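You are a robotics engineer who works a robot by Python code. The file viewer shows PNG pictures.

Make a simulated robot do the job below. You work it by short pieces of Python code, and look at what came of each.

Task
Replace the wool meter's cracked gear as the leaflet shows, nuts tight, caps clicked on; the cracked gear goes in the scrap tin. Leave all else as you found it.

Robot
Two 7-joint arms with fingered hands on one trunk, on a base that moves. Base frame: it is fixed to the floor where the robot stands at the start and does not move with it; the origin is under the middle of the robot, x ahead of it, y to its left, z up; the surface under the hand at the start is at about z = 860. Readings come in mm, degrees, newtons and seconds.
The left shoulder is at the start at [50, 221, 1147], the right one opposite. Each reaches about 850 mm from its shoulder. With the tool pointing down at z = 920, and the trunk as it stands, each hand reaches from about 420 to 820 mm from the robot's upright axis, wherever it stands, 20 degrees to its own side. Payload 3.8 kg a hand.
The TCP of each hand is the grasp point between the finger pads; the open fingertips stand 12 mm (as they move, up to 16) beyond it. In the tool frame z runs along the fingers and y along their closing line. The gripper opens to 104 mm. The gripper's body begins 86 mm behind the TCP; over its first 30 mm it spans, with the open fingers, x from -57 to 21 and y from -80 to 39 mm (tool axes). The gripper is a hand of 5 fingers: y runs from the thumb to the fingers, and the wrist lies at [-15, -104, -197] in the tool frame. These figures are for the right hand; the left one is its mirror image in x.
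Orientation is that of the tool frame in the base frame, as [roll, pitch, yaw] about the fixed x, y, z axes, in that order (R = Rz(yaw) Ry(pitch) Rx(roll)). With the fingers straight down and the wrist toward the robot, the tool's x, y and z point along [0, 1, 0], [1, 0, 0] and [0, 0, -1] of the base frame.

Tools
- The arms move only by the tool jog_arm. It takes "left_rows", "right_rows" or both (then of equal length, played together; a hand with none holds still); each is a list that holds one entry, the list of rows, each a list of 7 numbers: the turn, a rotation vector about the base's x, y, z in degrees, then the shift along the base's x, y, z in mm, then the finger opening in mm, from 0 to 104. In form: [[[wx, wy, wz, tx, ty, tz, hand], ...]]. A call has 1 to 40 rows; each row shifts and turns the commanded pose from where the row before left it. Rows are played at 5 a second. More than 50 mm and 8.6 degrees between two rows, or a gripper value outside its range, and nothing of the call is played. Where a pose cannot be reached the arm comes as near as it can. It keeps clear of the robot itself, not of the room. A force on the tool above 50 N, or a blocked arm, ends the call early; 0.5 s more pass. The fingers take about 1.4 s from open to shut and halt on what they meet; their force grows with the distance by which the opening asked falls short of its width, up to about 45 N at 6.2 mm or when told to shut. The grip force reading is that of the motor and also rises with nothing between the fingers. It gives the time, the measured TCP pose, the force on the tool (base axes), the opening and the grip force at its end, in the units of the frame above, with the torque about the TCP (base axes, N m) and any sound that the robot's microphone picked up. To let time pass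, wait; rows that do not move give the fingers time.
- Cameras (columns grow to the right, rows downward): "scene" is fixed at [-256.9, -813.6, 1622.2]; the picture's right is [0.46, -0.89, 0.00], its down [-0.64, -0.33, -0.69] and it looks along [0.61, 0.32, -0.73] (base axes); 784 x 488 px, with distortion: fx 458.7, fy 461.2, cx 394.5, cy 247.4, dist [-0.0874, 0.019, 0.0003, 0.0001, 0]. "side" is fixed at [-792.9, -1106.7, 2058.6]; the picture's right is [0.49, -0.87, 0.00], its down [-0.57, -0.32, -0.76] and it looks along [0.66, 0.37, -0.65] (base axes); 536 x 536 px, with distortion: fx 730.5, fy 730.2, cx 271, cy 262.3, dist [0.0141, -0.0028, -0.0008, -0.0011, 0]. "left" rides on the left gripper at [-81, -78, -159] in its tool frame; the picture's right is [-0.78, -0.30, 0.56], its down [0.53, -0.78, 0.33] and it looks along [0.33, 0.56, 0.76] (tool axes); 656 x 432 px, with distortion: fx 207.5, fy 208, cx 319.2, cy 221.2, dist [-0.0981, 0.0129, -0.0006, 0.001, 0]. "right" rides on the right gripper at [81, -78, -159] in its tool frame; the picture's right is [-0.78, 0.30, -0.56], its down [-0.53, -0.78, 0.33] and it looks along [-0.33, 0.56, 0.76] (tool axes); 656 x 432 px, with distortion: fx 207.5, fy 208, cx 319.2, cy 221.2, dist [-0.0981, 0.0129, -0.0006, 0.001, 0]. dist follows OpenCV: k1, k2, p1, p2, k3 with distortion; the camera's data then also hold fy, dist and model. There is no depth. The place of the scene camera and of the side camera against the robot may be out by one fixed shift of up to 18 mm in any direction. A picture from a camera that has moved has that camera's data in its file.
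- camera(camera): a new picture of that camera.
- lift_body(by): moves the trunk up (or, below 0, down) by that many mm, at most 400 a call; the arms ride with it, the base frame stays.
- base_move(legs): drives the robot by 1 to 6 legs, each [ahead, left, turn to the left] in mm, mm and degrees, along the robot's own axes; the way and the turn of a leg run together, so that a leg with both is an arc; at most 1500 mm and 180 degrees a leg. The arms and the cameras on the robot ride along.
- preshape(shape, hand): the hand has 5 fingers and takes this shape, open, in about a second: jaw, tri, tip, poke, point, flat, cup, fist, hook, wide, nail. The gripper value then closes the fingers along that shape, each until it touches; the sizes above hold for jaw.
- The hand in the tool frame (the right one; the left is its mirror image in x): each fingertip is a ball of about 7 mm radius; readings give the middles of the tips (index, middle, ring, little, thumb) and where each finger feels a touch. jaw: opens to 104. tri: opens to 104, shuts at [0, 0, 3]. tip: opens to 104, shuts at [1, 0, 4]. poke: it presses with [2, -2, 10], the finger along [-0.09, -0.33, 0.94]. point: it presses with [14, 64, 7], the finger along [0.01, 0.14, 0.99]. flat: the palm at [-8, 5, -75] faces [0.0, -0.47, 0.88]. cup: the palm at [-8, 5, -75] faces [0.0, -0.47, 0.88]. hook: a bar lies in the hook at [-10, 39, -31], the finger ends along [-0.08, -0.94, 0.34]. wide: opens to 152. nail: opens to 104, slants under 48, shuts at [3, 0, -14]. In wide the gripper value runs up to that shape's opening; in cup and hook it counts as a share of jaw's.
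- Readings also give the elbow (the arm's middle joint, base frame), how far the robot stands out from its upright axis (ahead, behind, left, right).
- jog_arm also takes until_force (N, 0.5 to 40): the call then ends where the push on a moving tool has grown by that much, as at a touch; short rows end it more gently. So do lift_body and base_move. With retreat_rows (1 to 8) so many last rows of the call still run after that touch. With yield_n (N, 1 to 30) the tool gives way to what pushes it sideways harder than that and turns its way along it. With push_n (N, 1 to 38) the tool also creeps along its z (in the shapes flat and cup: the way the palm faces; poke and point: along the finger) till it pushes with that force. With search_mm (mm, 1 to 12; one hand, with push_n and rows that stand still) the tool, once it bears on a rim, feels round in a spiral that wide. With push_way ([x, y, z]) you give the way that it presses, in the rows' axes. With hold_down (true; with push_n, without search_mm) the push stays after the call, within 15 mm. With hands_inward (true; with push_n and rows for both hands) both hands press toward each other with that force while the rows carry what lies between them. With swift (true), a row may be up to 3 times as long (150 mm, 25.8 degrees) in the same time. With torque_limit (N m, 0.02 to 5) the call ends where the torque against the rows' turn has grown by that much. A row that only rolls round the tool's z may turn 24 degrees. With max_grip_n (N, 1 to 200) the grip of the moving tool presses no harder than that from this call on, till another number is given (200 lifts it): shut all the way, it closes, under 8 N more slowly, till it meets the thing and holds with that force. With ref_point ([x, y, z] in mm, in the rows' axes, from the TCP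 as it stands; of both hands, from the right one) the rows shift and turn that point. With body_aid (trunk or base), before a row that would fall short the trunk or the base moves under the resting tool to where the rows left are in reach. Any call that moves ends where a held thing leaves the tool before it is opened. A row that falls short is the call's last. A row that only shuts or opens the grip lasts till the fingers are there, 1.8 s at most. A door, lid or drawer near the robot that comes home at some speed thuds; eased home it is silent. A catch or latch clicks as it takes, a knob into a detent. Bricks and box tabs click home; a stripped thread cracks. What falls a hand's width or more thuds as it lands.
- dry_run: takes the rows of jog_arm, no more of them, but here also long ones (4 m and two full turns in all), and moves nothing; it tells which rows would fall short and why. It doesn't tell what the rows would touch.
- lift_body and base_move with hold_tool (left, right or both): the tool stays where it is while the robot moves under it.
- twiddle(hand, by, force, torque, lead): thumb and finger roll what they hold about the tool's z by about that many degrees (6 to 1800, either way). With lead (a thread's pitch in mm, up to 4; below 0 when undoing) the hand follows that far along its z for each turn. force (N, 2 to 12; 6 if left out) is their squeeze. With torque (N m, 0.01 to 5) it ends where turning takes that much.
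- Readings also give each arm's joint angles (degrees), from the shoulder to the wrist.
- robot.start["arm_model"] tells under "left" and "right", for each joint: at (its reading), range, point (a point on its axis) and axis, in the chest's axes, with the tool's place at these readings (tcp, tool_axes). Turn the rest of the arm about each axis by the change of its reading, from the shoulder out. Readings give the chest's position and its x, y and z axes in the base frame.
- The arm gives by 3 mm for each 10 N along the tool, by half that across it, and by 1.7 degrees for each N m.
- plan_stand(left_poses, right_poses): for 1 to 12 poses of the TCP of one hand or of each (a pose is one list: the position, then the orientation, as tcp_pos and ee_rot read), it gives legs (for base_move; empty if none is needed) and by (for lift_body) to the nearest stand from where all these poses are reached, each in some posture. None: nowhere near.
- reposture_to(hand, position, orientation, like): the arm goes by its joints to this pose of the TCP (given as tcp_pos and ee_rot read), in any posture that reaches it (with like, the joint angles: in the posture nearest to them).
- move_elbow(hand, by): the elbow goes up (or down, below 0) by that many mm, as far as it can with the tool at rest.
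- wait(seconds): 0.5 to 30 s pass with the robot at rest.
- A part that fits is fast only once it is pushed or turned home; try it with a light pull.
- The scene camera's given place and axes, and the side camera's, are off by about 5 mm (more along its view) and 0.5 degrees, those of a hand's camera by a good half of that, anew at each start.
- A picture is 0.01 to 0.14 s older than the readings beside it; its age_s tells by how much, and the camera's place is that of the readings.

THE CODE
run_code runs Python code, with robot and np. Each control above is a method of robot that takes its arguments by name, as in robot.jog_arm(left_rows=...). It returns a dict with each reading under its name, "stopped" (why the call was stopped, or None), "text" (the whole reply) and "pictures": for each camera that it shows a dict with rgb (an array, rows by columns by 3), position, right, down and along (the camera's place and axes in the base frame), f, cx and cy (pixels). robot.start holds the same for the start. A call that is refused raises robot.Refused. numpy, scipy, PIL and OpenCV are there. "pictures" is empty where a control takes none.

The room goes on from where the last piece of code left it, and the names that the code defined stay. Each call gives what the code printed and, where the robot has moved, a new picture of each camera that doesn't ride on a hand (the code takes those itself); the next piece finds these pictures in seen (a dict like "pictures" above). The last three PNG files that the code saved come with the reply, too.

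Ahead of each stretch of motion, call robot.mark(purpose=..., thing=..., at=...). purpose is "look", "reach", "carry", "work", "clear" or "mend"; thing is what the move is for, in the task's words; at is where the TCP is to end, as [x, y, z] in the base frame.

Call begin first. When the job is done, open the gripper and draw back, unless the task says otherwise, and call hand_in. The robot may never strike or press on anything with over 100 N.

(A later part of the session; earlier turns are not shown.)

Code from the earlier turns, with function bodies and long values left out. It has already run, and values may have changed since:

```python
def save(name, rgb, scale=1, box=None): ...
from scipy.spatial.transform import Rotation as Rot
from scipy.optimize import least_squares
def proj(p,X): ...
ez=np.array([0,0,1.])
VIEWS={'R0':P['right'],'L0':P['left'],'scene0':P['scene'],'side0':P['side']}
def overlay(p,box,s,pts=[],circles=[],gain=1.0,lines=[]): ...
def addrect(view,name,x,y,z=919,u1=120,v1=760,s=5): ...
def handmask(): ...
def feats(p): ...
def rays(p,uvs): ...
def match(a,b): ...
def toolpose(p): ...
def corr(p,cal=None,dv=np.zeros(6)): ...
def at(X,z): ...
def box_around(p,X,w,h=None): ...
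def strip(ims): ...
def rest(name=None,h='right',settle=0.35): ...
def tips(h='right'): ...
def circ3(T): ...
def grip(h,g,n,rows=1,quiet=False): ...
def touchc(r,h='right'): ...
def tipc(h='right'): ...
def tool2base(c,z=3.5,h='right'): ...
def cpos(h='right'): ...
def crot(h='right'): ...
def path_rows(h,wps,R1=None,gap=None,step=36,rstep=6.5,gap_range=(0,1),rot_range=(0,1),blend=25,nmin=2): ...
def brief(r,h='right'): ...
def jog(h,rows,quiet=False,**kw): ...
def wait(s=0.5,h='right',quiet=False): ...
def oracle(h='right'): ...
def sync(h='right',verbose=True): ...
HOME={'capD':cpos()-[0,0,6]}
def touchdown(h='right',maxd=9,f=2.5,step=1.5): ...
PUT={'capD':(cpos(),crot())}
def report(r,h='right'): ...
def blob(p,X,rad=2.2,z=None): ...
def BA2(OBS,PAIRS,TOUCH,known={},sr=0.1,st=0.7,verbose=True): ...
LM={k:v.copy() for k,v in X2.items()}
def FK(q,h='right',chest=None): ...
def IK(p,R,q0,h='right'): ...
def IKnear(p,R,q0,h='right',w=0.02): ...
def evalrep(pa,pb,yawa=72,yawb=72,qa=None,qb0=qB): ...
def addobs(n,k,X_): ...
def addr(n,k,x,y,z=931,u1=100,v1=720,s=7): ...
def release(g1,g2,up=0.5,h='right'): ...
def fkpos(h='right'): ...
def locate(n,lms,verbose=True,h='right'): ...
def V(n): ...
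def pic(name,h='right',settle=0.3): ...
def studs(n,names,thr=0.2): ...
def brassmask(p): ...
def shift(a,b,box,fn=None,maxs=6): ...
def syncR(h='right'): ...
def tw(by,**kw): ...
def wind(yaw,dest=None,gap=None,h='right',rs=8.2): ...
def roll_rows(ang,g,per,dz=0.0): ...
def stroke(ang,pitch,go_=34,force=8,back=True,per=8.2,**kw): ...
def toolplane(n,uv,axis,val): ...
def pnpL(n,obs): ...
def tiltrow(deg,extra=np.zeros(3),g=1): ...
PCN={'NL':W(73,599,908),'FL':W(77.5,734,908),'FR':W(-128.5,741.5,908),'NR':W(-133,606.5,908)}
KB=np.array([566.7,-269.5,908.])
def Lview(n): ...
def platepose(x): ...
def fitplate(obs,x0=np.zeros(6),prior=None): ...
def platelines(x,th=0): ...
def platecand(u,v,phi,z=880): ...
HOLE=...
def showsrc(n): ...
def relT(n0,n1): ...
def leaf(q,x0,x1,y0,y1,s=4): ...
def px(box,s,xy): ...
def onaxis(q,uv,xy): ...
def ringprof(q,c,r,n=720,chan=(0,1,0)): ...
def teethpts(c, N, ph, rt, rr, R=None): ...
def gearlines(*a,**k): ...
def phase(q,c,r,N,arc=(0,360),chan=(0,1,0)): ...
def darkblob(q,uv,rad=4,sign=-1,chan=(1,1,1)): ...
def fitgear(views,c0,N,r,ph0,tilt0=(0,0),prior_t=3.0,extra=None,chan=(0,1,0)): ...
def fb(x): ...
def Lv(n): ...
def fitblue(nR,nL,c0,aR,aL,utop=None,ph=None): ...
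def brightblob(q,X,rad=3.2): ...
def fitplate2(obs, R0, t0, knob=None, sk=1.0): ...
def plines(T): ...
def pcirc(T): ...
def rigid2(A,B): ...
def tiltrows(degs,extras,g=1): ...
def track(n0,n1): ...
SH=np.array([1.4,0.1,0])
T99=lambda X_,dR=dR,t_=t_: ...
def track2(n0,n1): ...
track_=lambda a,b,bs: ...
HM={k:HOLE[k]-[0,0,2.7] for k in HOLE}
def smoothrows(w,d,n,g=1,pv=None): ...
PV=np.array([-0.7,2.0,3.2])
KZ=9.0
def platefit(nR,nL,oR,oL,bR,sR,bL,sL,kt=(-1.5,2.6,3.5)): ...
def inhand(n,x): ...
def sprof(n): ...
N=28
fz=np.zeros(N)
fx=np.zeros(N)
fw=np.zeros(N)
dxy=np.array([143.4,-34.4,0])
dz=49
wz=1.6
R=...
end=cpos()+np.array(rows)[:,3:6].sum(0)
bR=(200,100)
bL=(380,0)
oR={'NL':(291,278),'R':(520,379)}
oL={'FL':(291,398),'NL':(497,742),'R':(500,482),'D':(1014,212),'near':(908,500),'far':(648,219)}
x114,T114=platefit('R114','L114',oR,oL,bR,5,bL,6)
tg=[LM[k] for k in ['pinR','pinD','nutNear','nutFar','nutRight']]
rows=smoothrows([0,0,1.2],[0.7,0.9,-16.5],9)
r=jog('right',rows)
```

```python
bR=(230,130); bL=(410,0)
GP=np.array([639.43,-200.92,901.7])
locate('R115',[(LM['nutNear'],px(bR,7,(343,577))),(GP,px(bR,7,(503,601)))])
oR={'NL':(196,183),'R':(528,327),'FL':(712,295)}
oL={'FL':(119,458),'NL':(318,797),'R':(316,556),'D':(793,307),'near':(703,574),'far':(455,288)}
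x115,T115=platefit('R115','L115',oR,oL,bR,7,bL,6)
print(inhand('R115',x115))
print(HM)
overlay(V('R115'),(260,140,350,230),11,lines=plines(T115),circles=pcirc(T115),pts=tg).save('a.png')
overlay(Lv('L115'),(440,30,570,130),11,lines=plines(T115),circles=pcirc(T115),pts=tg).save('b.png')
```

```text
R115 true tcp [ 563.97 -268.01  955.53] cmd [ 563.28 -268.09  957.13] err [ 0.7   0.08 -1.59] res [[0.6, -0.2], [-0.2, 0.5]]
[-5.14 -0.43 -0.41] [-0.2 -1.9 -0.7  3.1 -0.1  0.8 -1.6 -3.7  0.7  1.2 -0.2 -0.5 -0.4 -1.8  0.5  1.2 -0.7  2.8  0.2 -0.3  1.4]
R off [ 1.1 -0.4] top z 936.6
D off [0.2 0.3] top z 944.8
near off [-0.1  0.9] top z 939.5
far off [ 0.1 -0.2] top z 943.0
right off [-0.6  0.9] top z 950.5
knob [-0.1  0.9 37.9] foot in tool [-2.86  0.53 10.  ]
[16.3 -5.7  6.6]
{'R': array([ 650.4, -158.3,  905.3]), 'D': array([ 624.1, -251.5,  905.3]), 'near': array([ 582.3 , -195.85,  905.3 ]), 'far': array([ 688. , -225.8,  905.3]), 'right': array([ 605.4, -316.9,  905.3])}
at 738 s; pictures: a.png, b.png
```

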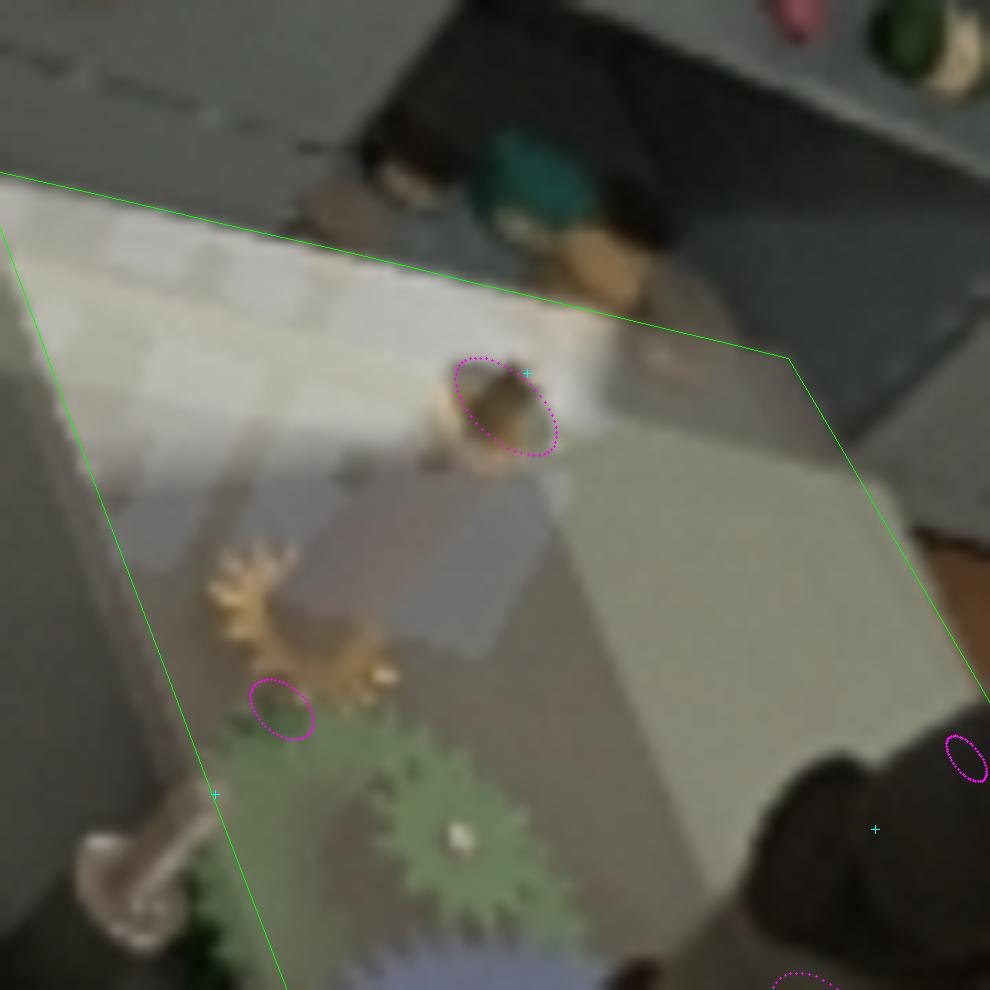

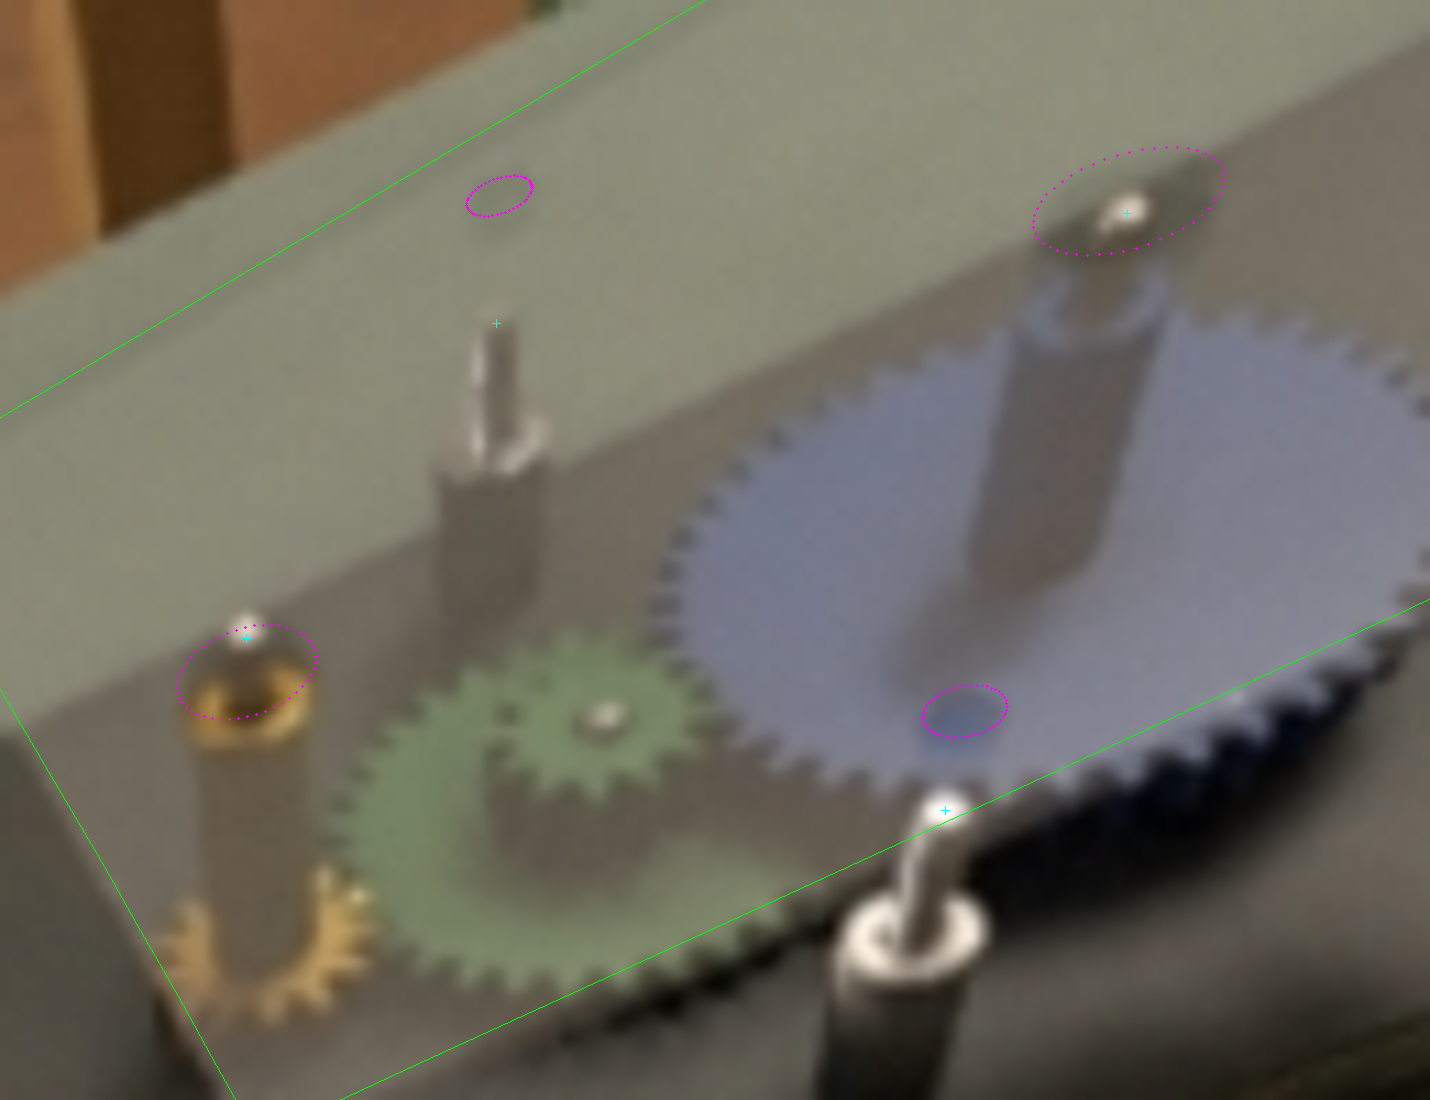

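```python
rows=smoothrows([0,0,0.5],[-0.1,-0.5,0],2)+smoothrows([0,0,0],[0,0,-11],6)
r=jog('right',rows,until_force=3)
pic('R116'); pic('L116','left',0)
save('a.png',VIEWS['R116']['rgb'],7,(230,130,380,280)); save('b.png',VIEWS['L116']['rgb'],6,(410,0,656,150))
```

```text
t 739.6 stop: None | pos [564.8, -267.6, 945.5] cmd [563.2, -268.6, 946.1] rot [166.1, -0.2, 127.9] F [2.0, -1.5, -0.9] T [0.02, 0.04, -0.08] gap 6.3 gf 5.4
    tips [[9.2, 7.5, 4.6], [-9.6, 10.8, 4.5], [2.0, -7.1, 1.7]] {'right_touch': [[7.4, 7.8, 2.2], [-6.4, 9.0, 4.1], None, None, [3.1, -4.3, 6.7]]}
at 740 s; pictures: scene, side, a.png, b.png
```

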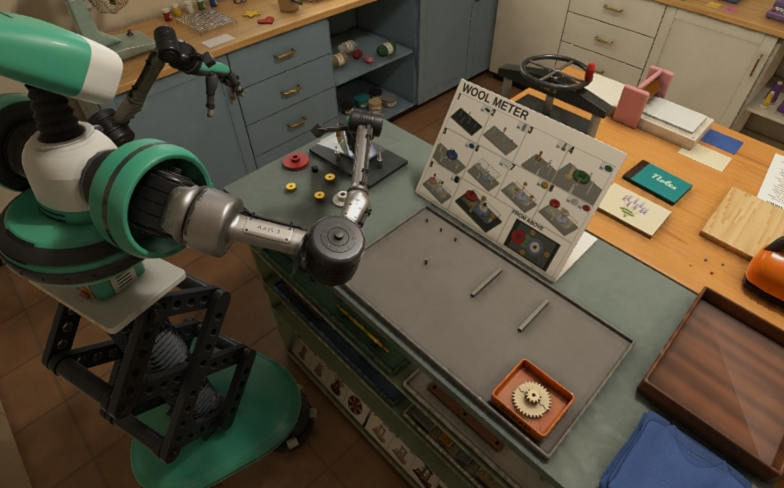

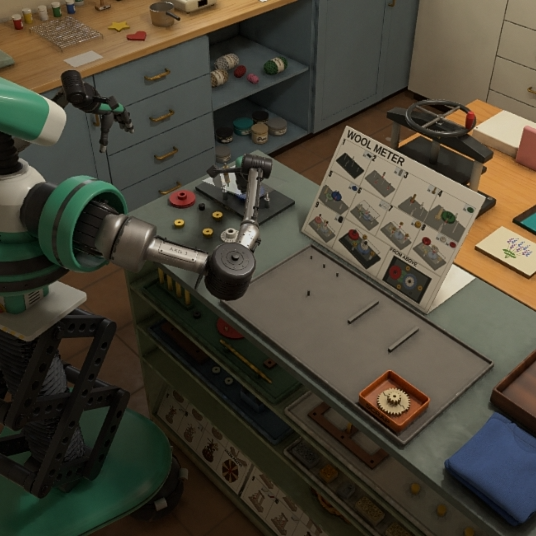

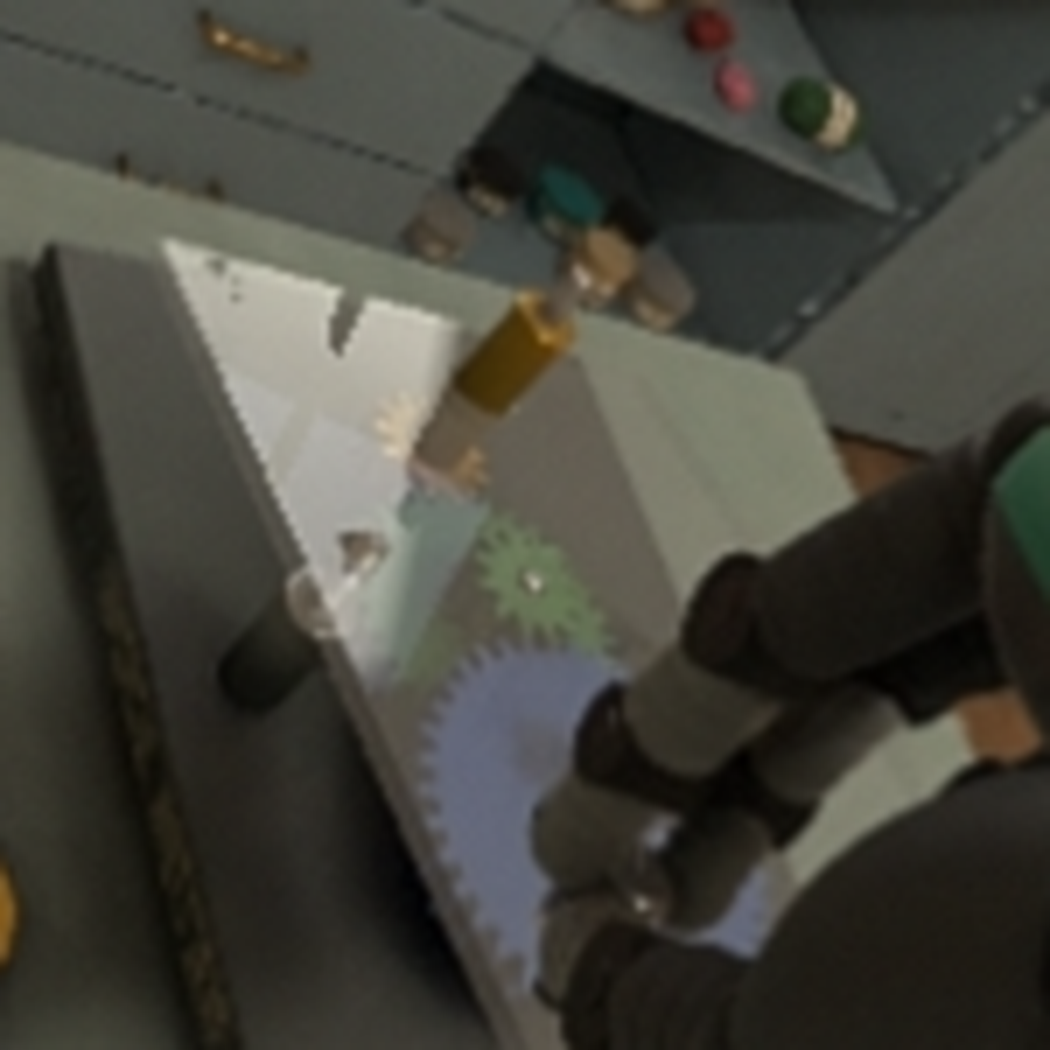

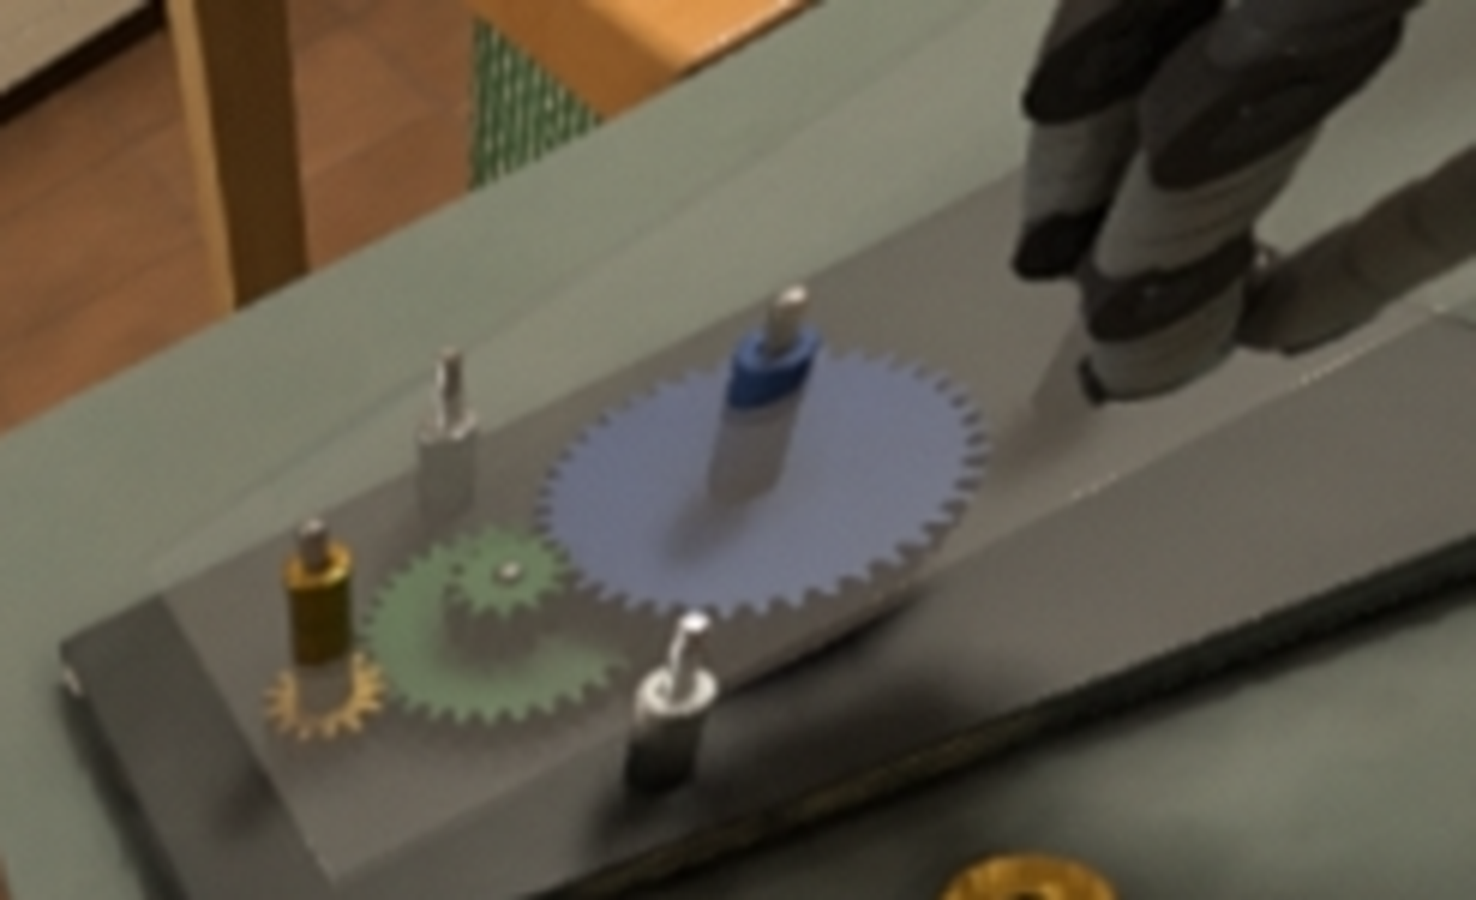

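```python
locate('R116',[(LM['nutNear'],px(bR,7,(364,548))),(GP,px(bR,7,(533,581)))])
oR={'NL':(163,241),'near':(358,552)}
oL={'FL':(143,567),'NL':(337,880)}
q=V('R116'); ql=Lv('L116'); R_,t_=toolpose(VIEWS['R116']); t_=t_+VIEWS['R116']['dv'][3:]
M=dict(HM); M.update(PCN)
obs=[(q,M[k],px(bR,7,v)) for k,v in oR.items()]+[(ql,M[k],px(bL,6,v)) for k,v in oL.items()]
def T_(x):
    R=Rot.from_rotvec(np.radians(x[:3])); return lambda X_: R.apply(np.array(X_)-KB)+KB+SH+x[3:]
def f(x):
    T=T_(x); r=[(proj(q_,T(X_))[0]-uv)/0.5 for q_,X_,uv in obs]
    r.append((T(KB+[0,0,KZ])-(t_+R_@np.array([-1.5,2.6,5.5])))/2.5)
    r.append((T(HM['R'])-LM['pinR'])[:2]/0.8); r.append((T(HM['D'])-LM['pinD'])[:2]/0.8)
    return np.concatenate(r)
s=least_squares(f,np.zeros(6)); T116=T_(s.x); print(s.x.round(2),s.fun.round(1))
tgt={'R':LM['pinR'],'D':LM['pinD'],'near':LM['nutNear'],'far':LM['nutFar'],'right':LM['nutRight']}
for k in HOLE: print(k,(T116(HM[k])-tgt[k])[:2].round(1),T116(HOLE[k])[2].round(1))
print(T116(KB),KZ)
overlay(V('R116'),(230,130,400,340),5,lines=plines(T116),circles=pcirc(T116),pts=tg).save('a.png')
overlay(Lv('L116'),(410,0,656,150),6,lines=plines(T116),circles=pcirc(T116),pts=tg).save('b.png')
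save('c.png',seen['scene']['rgb'],8,(290,110,420,210))
```

```text
R116 true tcp [ 564.77 -268.12  945.69] cmd [ 563.19 -268.61  946.13] err [ 1.59  0.49 -0.43] res [[2.1, -0.5], [-0.2, 0.5]]
[-10.06   7.31   0.3    1.43   2.02  29.04] [-1.2 -0.5  0.1  1.7  0.1 -0.2 -1.7 -0.9  0.8  0.4  1.9 -1.3 -1.1  0.6  1. ]
R [-1.1 -0.9] 907.1
D [0.5 0.8] 926.6
near [-0.8  0.7] 922.3
far [-0.7  0.1] 914.0
right [1.5 2.1] 940.4
[ 569.53 -267.38  937.04] 9.0
at 740 s; pictures: a.png, b.png, c.png
```

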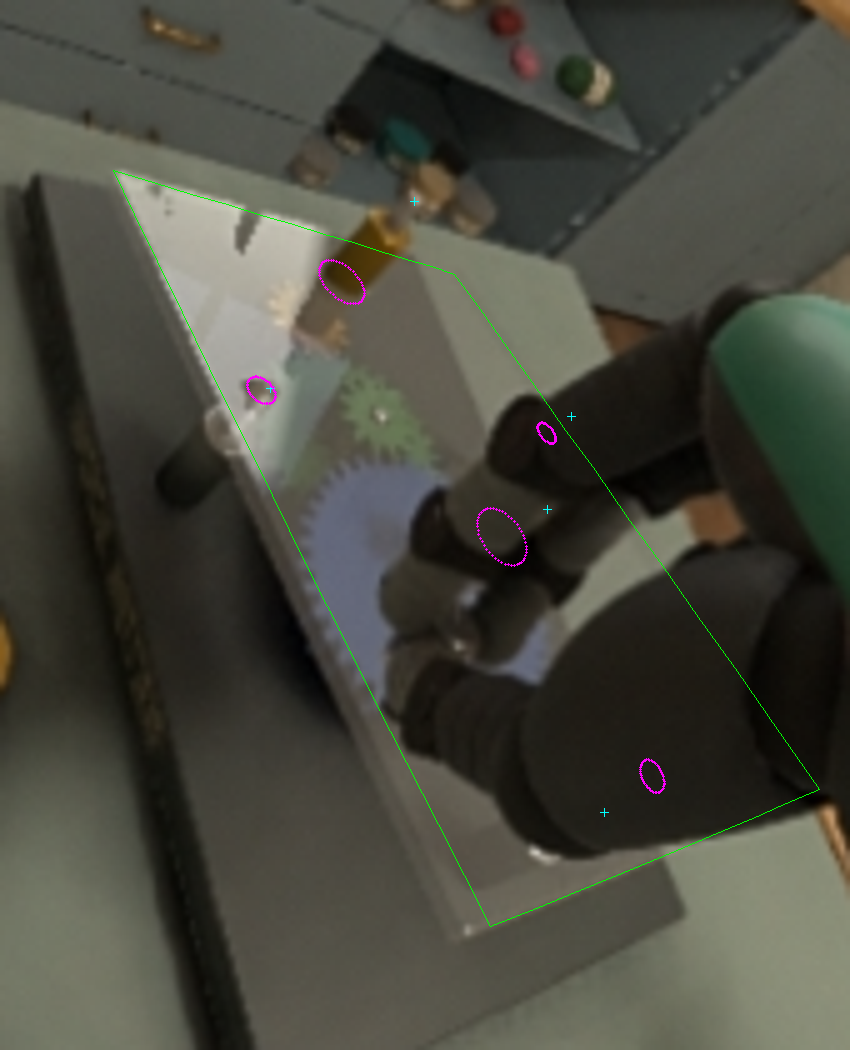

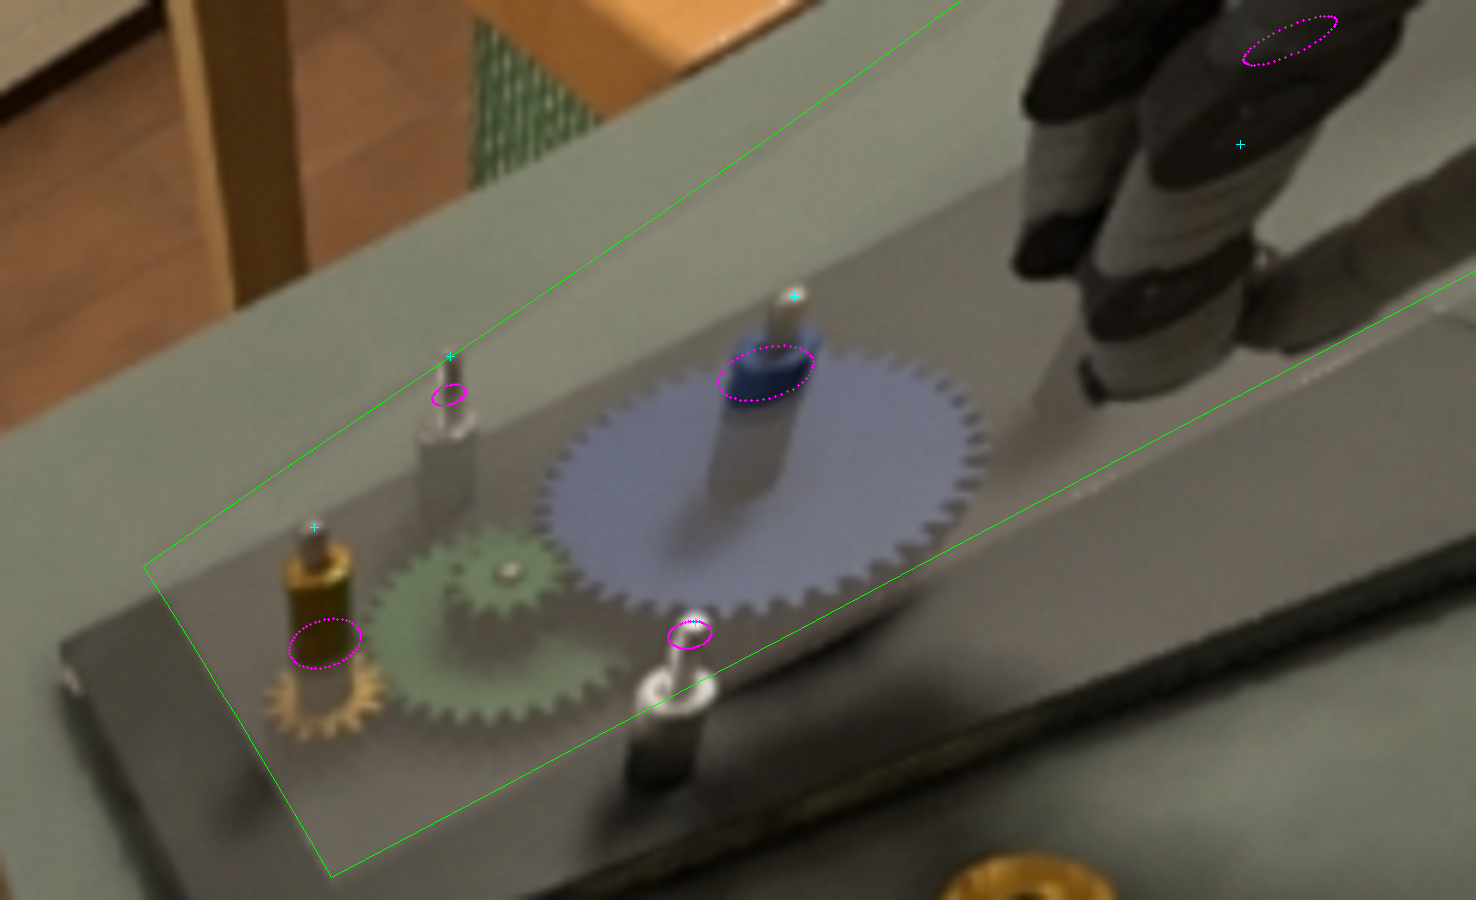

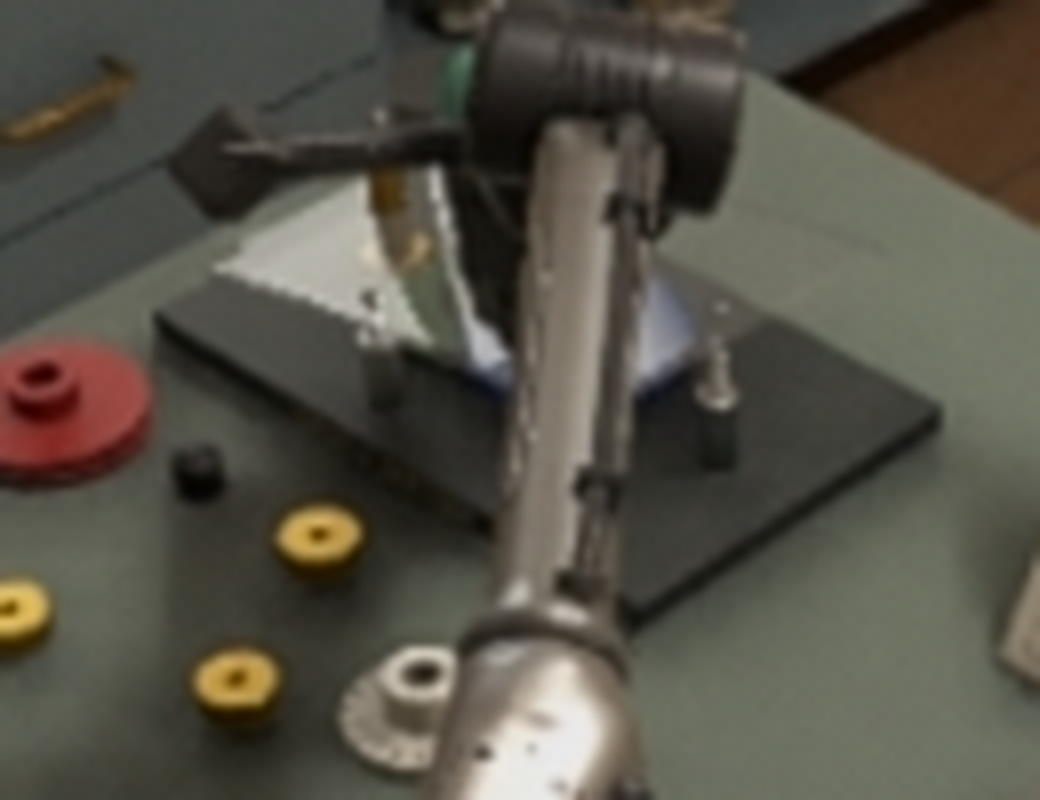

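```python
robot.mark(purpose='carry',thing='clear plate',at=[562.5,-270.5,919.0])
rows=[[0,0,0,-0.2,-0.5,-1.5,1],[0,0,0,-0.2,-0.5,-3,1],[0,0,0,-0.2,-0.4,-3,1],[0,0,0,-0.1,-0.3,-3,1],[0,0,0,0,-0.2,-3,1]]+[[0,0,0,0,0,-3,1]]*3+[[0,0,0,0,0,-2,1]]*2
r=jog('right',rows,until_force=3.5)
pic('R117'); pic('L117','left',0)
save('a.png',VIEWS['R117']['rgb'],5,(230,130,400,340)); save('b.png',VIEWS['L117']['rgb'],6,(410,0,656,170)); save('c.png',robot.camera(camera='scene')['pictures']['scene']['rgb'],8,(290,110,420,210))
```

```text
t 742.1 stop: stopped in row 10 (right hand): the force on the tool changed by as much as was asked; the commanded pose now lies on the row's line, as far along as the tool got | pos [563.0, -271.6, 921.7] cmd [562.5, -270.5, 919.6] rot [166.0, -0.2, 127.9] F [0.9, -3.0, -1.0] T [0.03, -0.04, -0.02] gap 4.2 gf 16.8
    tips [[9.0, 6.5, 2.6], [-10.4, 9.3, 4.2], [1.6, -5.6, 1.9]] {'right_touch': [[7.6, 6.1, 3.3], [-5.8, 8.9, 4.7], None, None, [1.0, -0.1, 2.8]], 'stopped in row 10 (right hand)': "the force on the tool changed by as much as was asked; the commanded pose now lies on the row's line, as far along as the tool got"}
at 742 s; pictures: scene, side, a.png, b.png, c.png
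```

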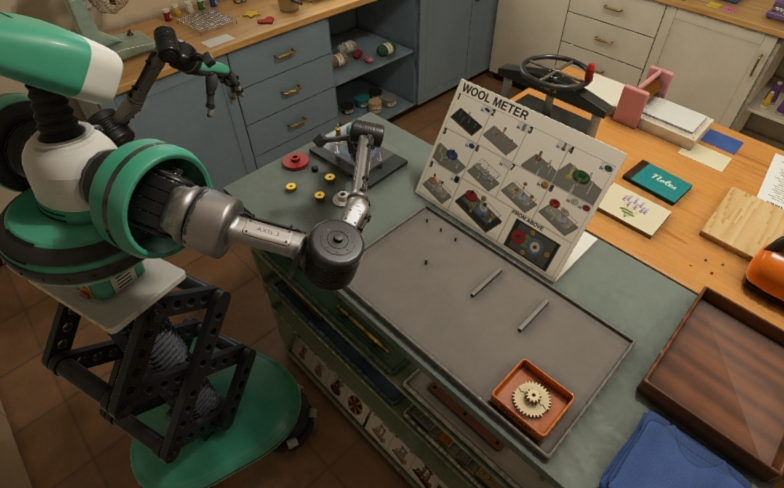

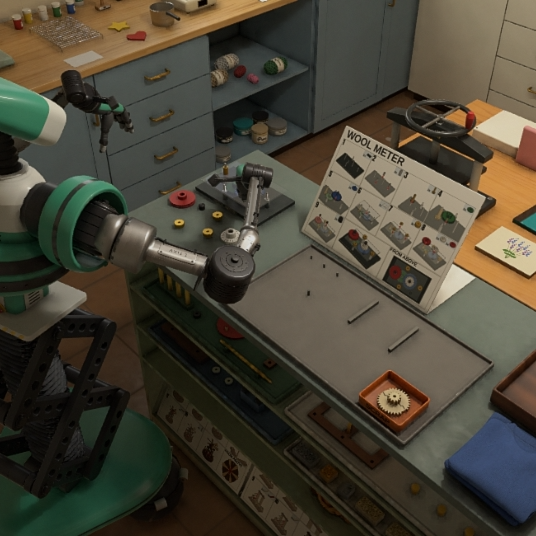

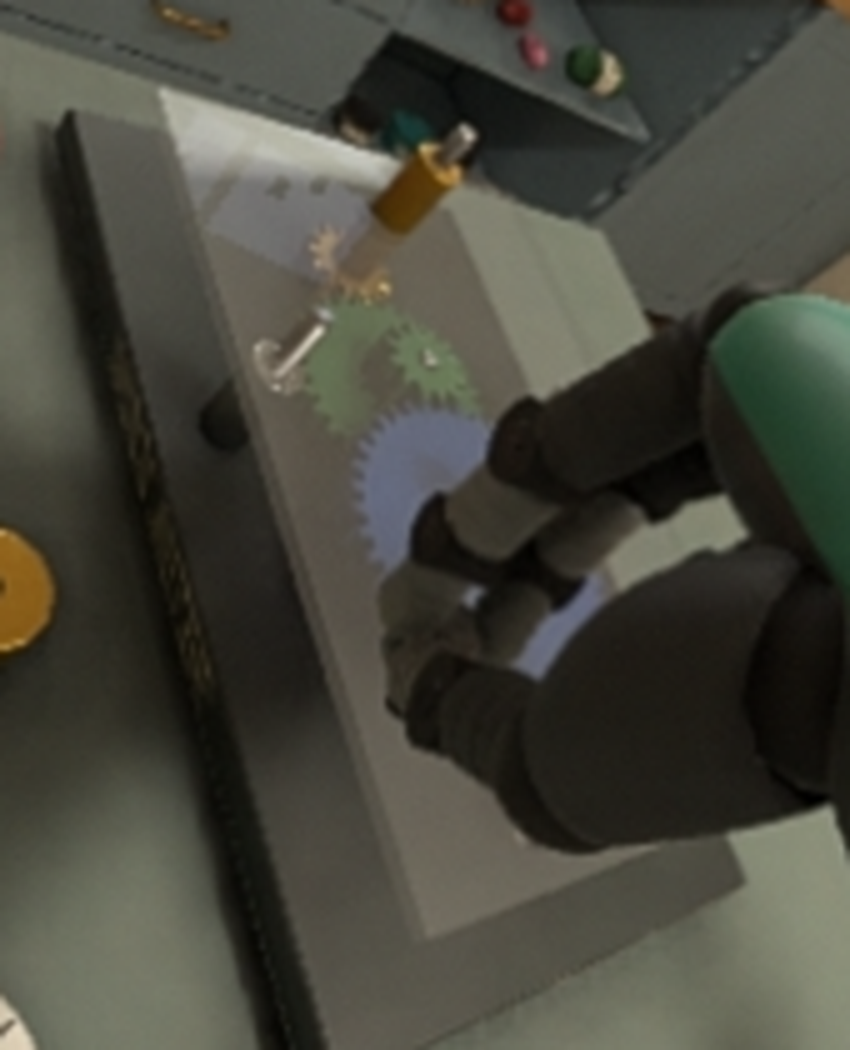

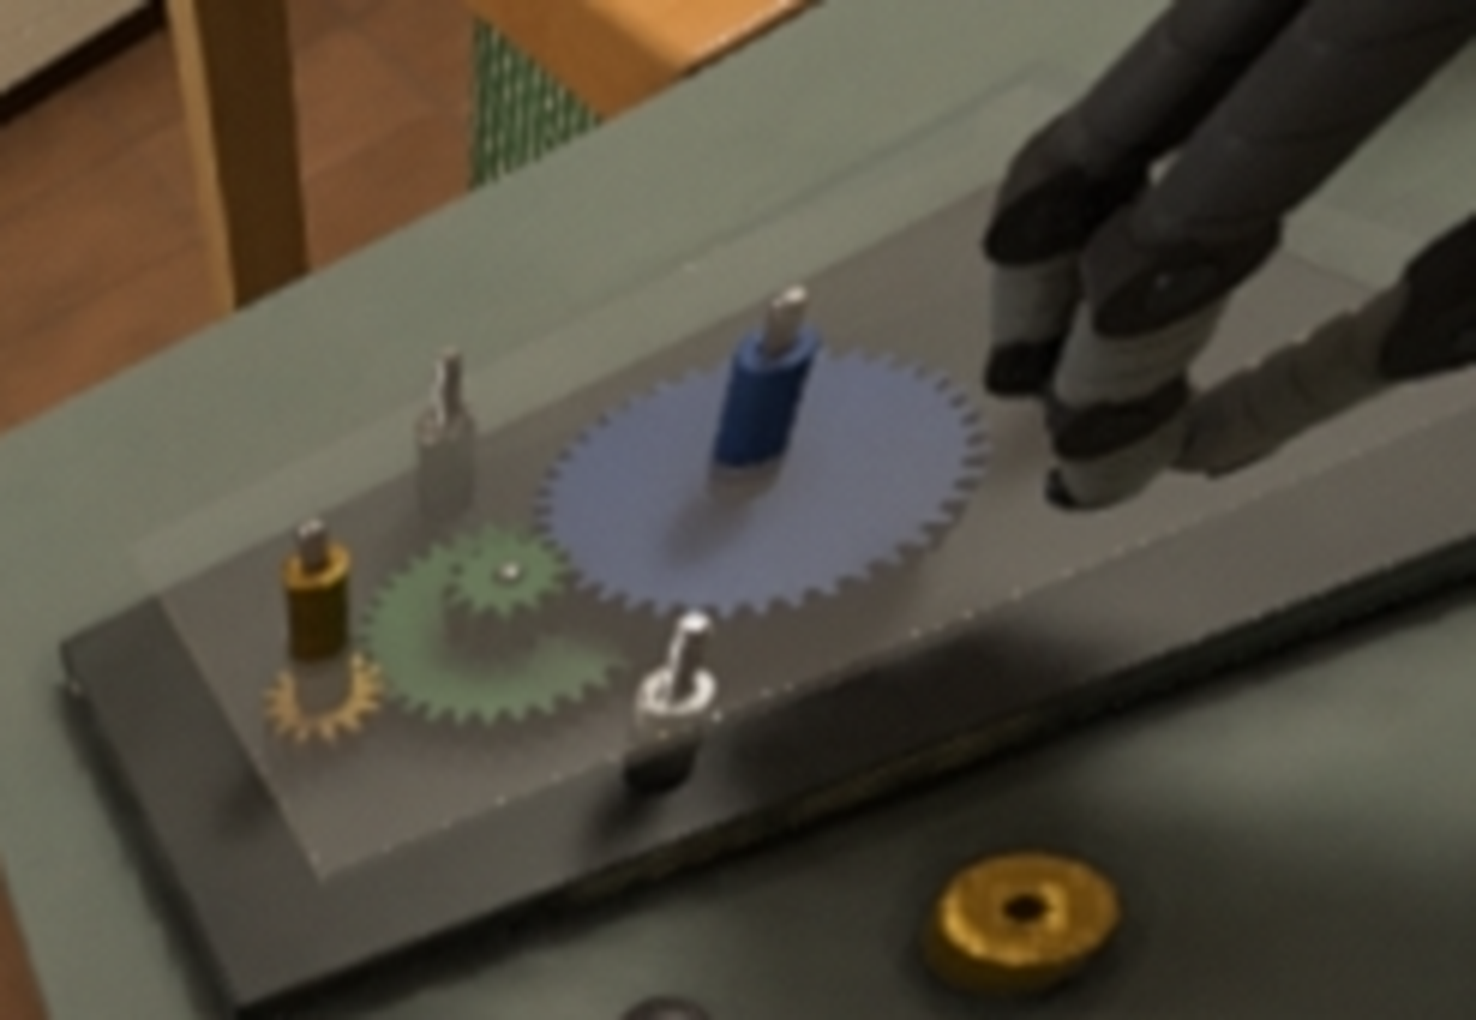

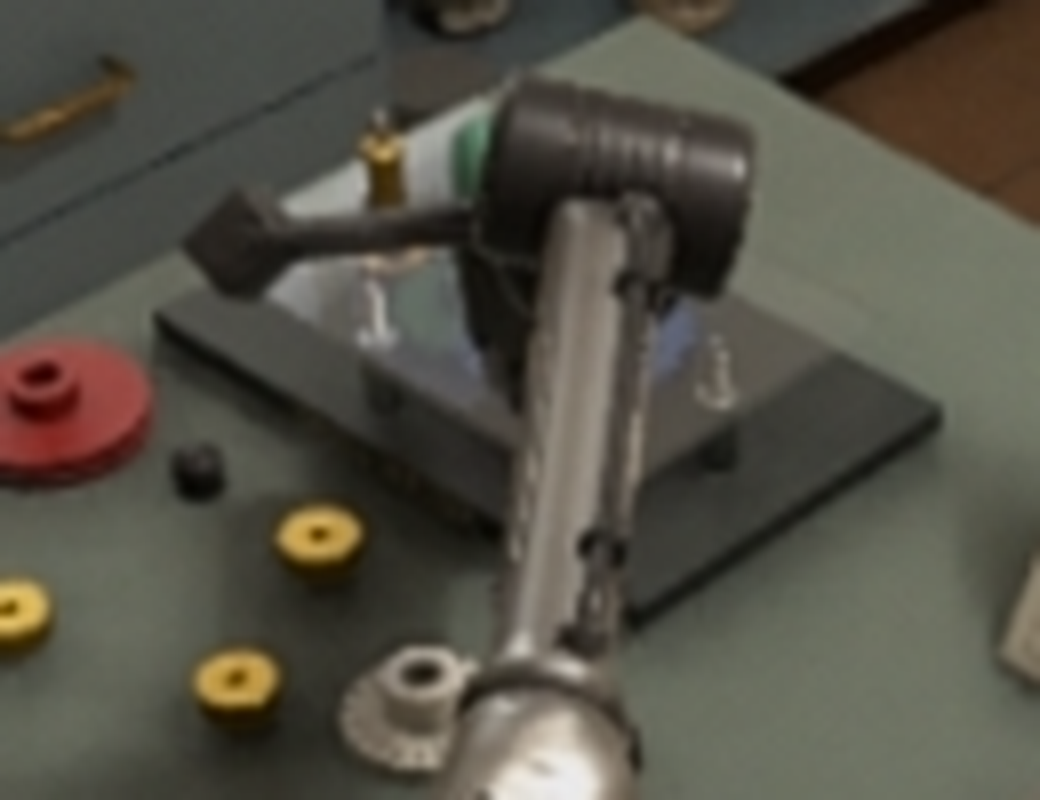

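```python
sync()
locate('R117',[(LM['nutNear'],px(bR,5,(325,317))),(GP,px(bR,5,(430,358))),(LM['pinR'],px(bR,5,(465,135)))])
oR={'NL':(160,89),'NR':(428,937)}
oL={'FL':(131,548),'NL':(322,875),'FR':(1030,77)}
q=V('R117'); ql=Lv('L117')
obs=[(q,M[k],px(bR,5,v)) for k,v in oR.items()]+[(ql,M[k],px(bL,6,v)) for k,v in oL.items()]
def f(x):
    T=T_(x); r=[(proj(q_,T(X_))[0]-uv)/0.5 for q_,X_,uv in obs]
    r.append((T(HM['R'])-LM['pinR'])[:2]/0.8); r.append((T(HM['D'])-LM['pinD'])[:2]/0.8)
    return np.concatenate(r)
s=least_squares(f,np.zeros(6)); T117=T_(s.x); print(s.x.round(2),s.fun.round(1))
for k in HOLE: print(k,(T117(HM[k])-tgt[k])[:2].round(1),T117(HOLE[k])[2].round(1))
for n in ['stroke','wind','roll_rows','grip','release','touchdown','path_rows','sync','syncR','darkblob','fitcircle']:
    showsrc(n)
print(PUT); print(HOME)
```

```text
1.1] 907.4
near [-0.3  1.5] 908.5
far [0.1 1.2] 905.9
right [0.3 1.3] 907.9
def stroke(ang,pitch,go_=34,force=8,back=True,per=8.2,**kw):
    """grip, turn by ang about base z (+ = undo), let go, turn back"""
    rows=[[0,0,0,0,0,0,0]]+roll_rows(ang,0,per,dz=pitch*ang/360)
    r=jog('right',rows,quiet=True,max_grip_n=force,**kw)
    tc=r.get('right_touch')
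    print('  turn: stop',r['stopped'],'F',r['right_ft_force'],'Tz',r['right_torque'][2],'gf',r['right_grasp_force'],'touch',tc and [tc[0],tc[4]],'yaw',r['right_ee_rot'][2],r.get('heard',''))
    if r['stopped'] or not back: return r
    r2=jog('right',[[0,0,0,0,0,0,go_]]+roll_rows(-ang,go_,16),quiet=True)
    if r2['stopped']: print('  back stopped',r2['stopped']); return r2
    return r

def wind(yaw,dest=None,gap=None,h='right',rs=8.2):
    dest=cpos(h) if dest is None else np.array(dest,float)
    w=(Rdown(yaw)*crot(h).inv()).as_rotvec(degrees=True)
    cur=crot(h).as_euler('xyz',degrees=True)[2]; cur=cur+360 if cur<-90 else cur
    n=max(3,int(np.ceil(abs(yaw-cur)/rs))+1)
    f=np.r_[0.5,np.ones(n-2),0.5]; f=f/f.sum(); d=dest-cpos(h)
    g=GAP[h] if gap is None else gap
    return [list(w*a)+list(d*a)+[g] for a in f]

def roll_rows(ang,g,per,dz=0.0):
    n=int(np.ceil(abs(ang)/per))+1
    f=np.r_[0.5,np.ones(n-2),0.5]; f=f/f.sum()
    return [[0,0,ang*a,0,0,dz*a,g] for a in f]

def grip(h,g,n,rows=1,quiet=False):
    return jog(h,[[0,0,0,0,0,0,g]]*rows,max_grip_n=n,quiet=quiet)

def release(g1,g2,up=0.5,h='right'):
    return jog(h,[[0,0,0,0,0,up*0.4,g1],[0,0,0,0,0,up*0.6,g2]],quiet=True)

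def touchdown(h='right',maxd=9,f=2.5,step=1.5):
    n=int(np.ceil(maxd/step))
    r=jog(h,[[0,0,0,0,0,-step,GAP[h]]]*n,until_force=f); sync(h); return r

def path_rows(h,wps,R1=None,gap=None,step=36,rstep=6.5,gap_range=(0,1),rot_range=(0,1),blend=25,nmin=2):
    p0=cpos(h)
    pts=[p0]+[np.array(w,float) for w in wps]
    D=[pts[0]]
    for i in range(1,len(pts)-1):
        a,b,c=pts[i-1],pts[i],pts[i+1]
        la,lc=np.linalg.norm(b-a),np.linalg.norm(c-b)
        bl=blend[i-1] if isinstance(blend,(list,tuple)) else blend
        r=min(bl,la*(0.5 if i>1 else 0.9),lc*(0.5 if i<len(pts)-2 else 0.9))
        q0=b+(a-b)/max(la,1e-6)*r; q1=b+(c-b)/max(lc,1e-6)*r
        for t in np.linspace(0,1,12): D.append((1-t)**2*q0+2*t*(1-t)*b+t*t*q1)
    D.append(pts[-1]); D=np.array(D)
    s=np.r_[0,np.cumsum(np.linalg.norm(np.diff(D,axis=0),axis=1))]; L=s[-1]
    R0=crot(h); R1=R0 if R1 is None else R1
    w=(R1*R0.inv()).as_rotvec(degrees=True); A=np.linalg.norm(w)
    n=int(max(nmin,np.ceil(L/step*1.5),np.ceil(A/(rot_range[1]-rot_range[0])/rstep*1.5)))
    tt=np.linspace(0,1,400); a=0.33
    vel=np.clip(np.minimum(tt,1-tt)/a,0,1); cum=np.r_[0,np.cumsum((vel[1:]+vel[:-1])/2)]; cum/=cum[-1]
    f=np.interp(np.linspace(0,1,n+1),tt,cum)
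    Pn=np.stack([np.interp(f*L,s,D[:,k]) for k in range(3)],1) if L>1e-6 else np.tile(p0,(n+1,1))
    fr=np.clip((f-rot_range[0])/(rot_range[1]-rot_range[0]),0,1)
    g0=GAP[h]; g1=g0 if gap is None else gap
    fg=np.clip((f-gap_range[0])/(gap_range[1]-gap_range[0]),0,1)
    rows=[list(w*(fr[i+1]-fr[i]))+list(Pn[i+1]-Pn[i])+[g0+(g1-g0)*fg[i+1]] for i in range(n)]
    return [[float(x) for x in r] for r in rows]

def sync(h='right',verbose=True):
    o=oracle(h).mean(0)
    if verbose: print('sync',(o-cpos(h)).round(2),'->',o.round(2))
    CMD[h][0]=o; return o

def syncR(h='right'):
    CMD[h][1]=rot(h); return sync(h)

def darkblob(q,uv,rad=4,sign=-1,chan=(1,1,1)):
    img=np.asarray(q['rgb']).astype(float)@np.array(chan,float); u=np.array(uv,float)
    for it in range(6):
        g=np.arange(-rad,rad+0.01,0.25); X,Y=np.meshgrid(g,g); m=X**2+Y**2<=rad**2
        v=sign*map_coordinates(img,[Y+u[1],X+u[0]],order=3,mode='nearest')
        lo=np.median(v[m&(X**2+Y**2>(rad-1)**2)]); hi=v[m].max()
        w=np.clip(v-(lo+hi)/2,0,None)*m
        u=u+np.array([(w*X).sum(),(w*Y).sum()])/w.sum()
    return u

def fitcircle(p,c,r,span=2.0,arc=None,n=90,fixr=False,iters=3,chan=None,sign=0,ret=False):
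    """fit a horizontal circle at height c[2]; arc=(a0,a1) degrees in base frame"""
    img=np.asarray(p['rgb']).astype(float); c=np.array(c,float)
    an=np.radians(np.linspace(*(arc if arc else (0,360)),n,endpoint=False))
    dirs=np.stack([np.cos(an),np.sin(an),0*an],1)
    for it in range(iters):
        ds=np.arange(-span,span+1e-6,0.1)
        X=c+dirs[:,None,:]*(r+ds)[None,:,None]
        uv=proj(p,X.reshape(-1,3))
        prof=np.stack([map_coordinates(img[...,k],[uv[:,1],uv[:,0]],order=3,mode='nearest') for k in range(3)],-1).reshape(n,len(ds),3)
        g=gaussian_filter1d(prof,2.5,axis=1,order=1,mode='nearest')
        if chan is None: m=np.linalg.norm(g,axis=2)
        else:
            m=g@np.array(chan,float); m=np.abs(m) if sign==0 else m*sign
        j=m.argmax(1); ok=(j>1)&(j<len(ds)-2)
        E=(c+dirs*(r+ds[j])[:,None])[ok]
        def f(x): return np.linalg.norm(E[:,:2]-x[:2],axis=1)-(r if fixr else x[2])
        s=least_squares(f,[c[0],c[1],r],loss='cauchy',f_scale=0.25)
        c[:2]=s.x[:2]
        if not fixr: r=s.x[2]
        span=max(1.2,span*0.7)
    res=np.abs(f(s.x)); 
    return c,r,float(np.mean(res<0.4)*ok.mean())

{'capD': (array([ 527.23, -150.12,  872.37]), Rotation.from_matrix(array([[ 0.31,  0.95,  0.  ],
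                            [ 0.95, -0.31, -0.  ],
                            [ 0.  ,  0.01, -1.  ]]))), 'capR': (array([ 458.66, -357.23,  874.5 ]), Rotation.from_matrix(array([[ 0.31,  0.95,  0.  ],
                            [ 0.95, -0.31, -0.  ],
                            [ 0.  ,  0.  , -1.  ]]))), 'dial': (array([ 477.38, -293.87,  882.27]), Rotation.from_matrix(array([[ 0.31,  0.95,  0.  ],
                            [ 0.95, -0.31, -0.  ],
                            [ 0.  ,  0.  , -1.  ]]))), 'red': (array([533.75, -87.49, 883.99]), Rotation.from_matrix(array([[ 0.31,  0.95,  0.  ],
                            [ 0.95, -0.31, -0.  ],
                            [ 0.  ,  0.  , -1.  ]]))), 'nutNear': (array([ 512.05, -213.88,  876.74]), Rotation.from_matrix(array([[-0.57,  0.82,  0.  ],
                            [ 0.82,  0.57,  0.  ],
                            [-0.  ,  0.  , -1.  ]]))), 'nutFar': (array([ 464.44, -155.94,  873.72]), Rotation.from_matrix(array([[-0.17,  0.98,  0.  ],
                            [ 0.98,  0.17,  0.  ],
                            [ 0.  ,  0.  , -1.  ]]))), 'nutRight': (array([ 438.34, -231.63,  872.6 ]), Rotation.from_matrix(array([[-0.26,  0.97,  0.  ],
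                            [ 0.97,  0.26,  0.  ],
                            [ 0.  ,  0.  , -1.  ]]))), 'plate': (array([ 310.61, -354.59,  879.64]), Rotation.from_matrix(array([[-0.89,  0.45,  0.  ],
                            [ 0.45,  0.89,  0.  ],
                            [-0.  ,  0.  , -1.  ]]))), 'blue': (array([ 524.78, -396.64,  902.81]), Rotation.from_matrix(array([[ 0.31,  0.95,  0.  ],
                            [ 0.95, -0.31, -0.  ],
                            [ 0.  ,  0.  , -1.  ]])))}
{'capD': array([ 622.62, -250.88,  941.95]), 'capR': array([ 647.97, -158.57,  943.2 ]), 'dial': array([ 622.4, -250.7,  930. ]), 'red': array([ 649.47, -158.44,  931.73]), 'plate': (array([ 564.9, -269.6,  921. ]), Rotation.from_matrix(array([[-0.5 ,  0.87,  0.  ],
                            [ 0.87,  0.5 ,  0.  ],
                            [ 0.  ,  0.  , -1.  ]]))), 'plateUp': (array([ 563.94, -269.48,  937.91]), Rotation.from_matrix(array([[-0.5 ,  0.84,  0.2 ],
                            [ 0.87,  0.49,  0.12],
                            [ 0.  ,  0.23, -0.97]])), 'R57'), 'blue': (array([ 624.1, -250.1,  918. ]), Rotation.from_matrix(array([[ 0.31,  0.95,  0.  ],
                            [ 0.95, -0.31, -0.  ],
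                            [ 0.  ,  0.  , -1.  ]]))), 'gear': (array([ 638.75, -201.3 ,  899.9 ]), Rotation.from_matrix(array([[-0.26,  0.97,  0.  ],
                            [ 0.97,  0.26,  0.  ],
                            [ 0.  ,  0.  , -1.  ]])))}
at 742 s; pictures: scene, side
```

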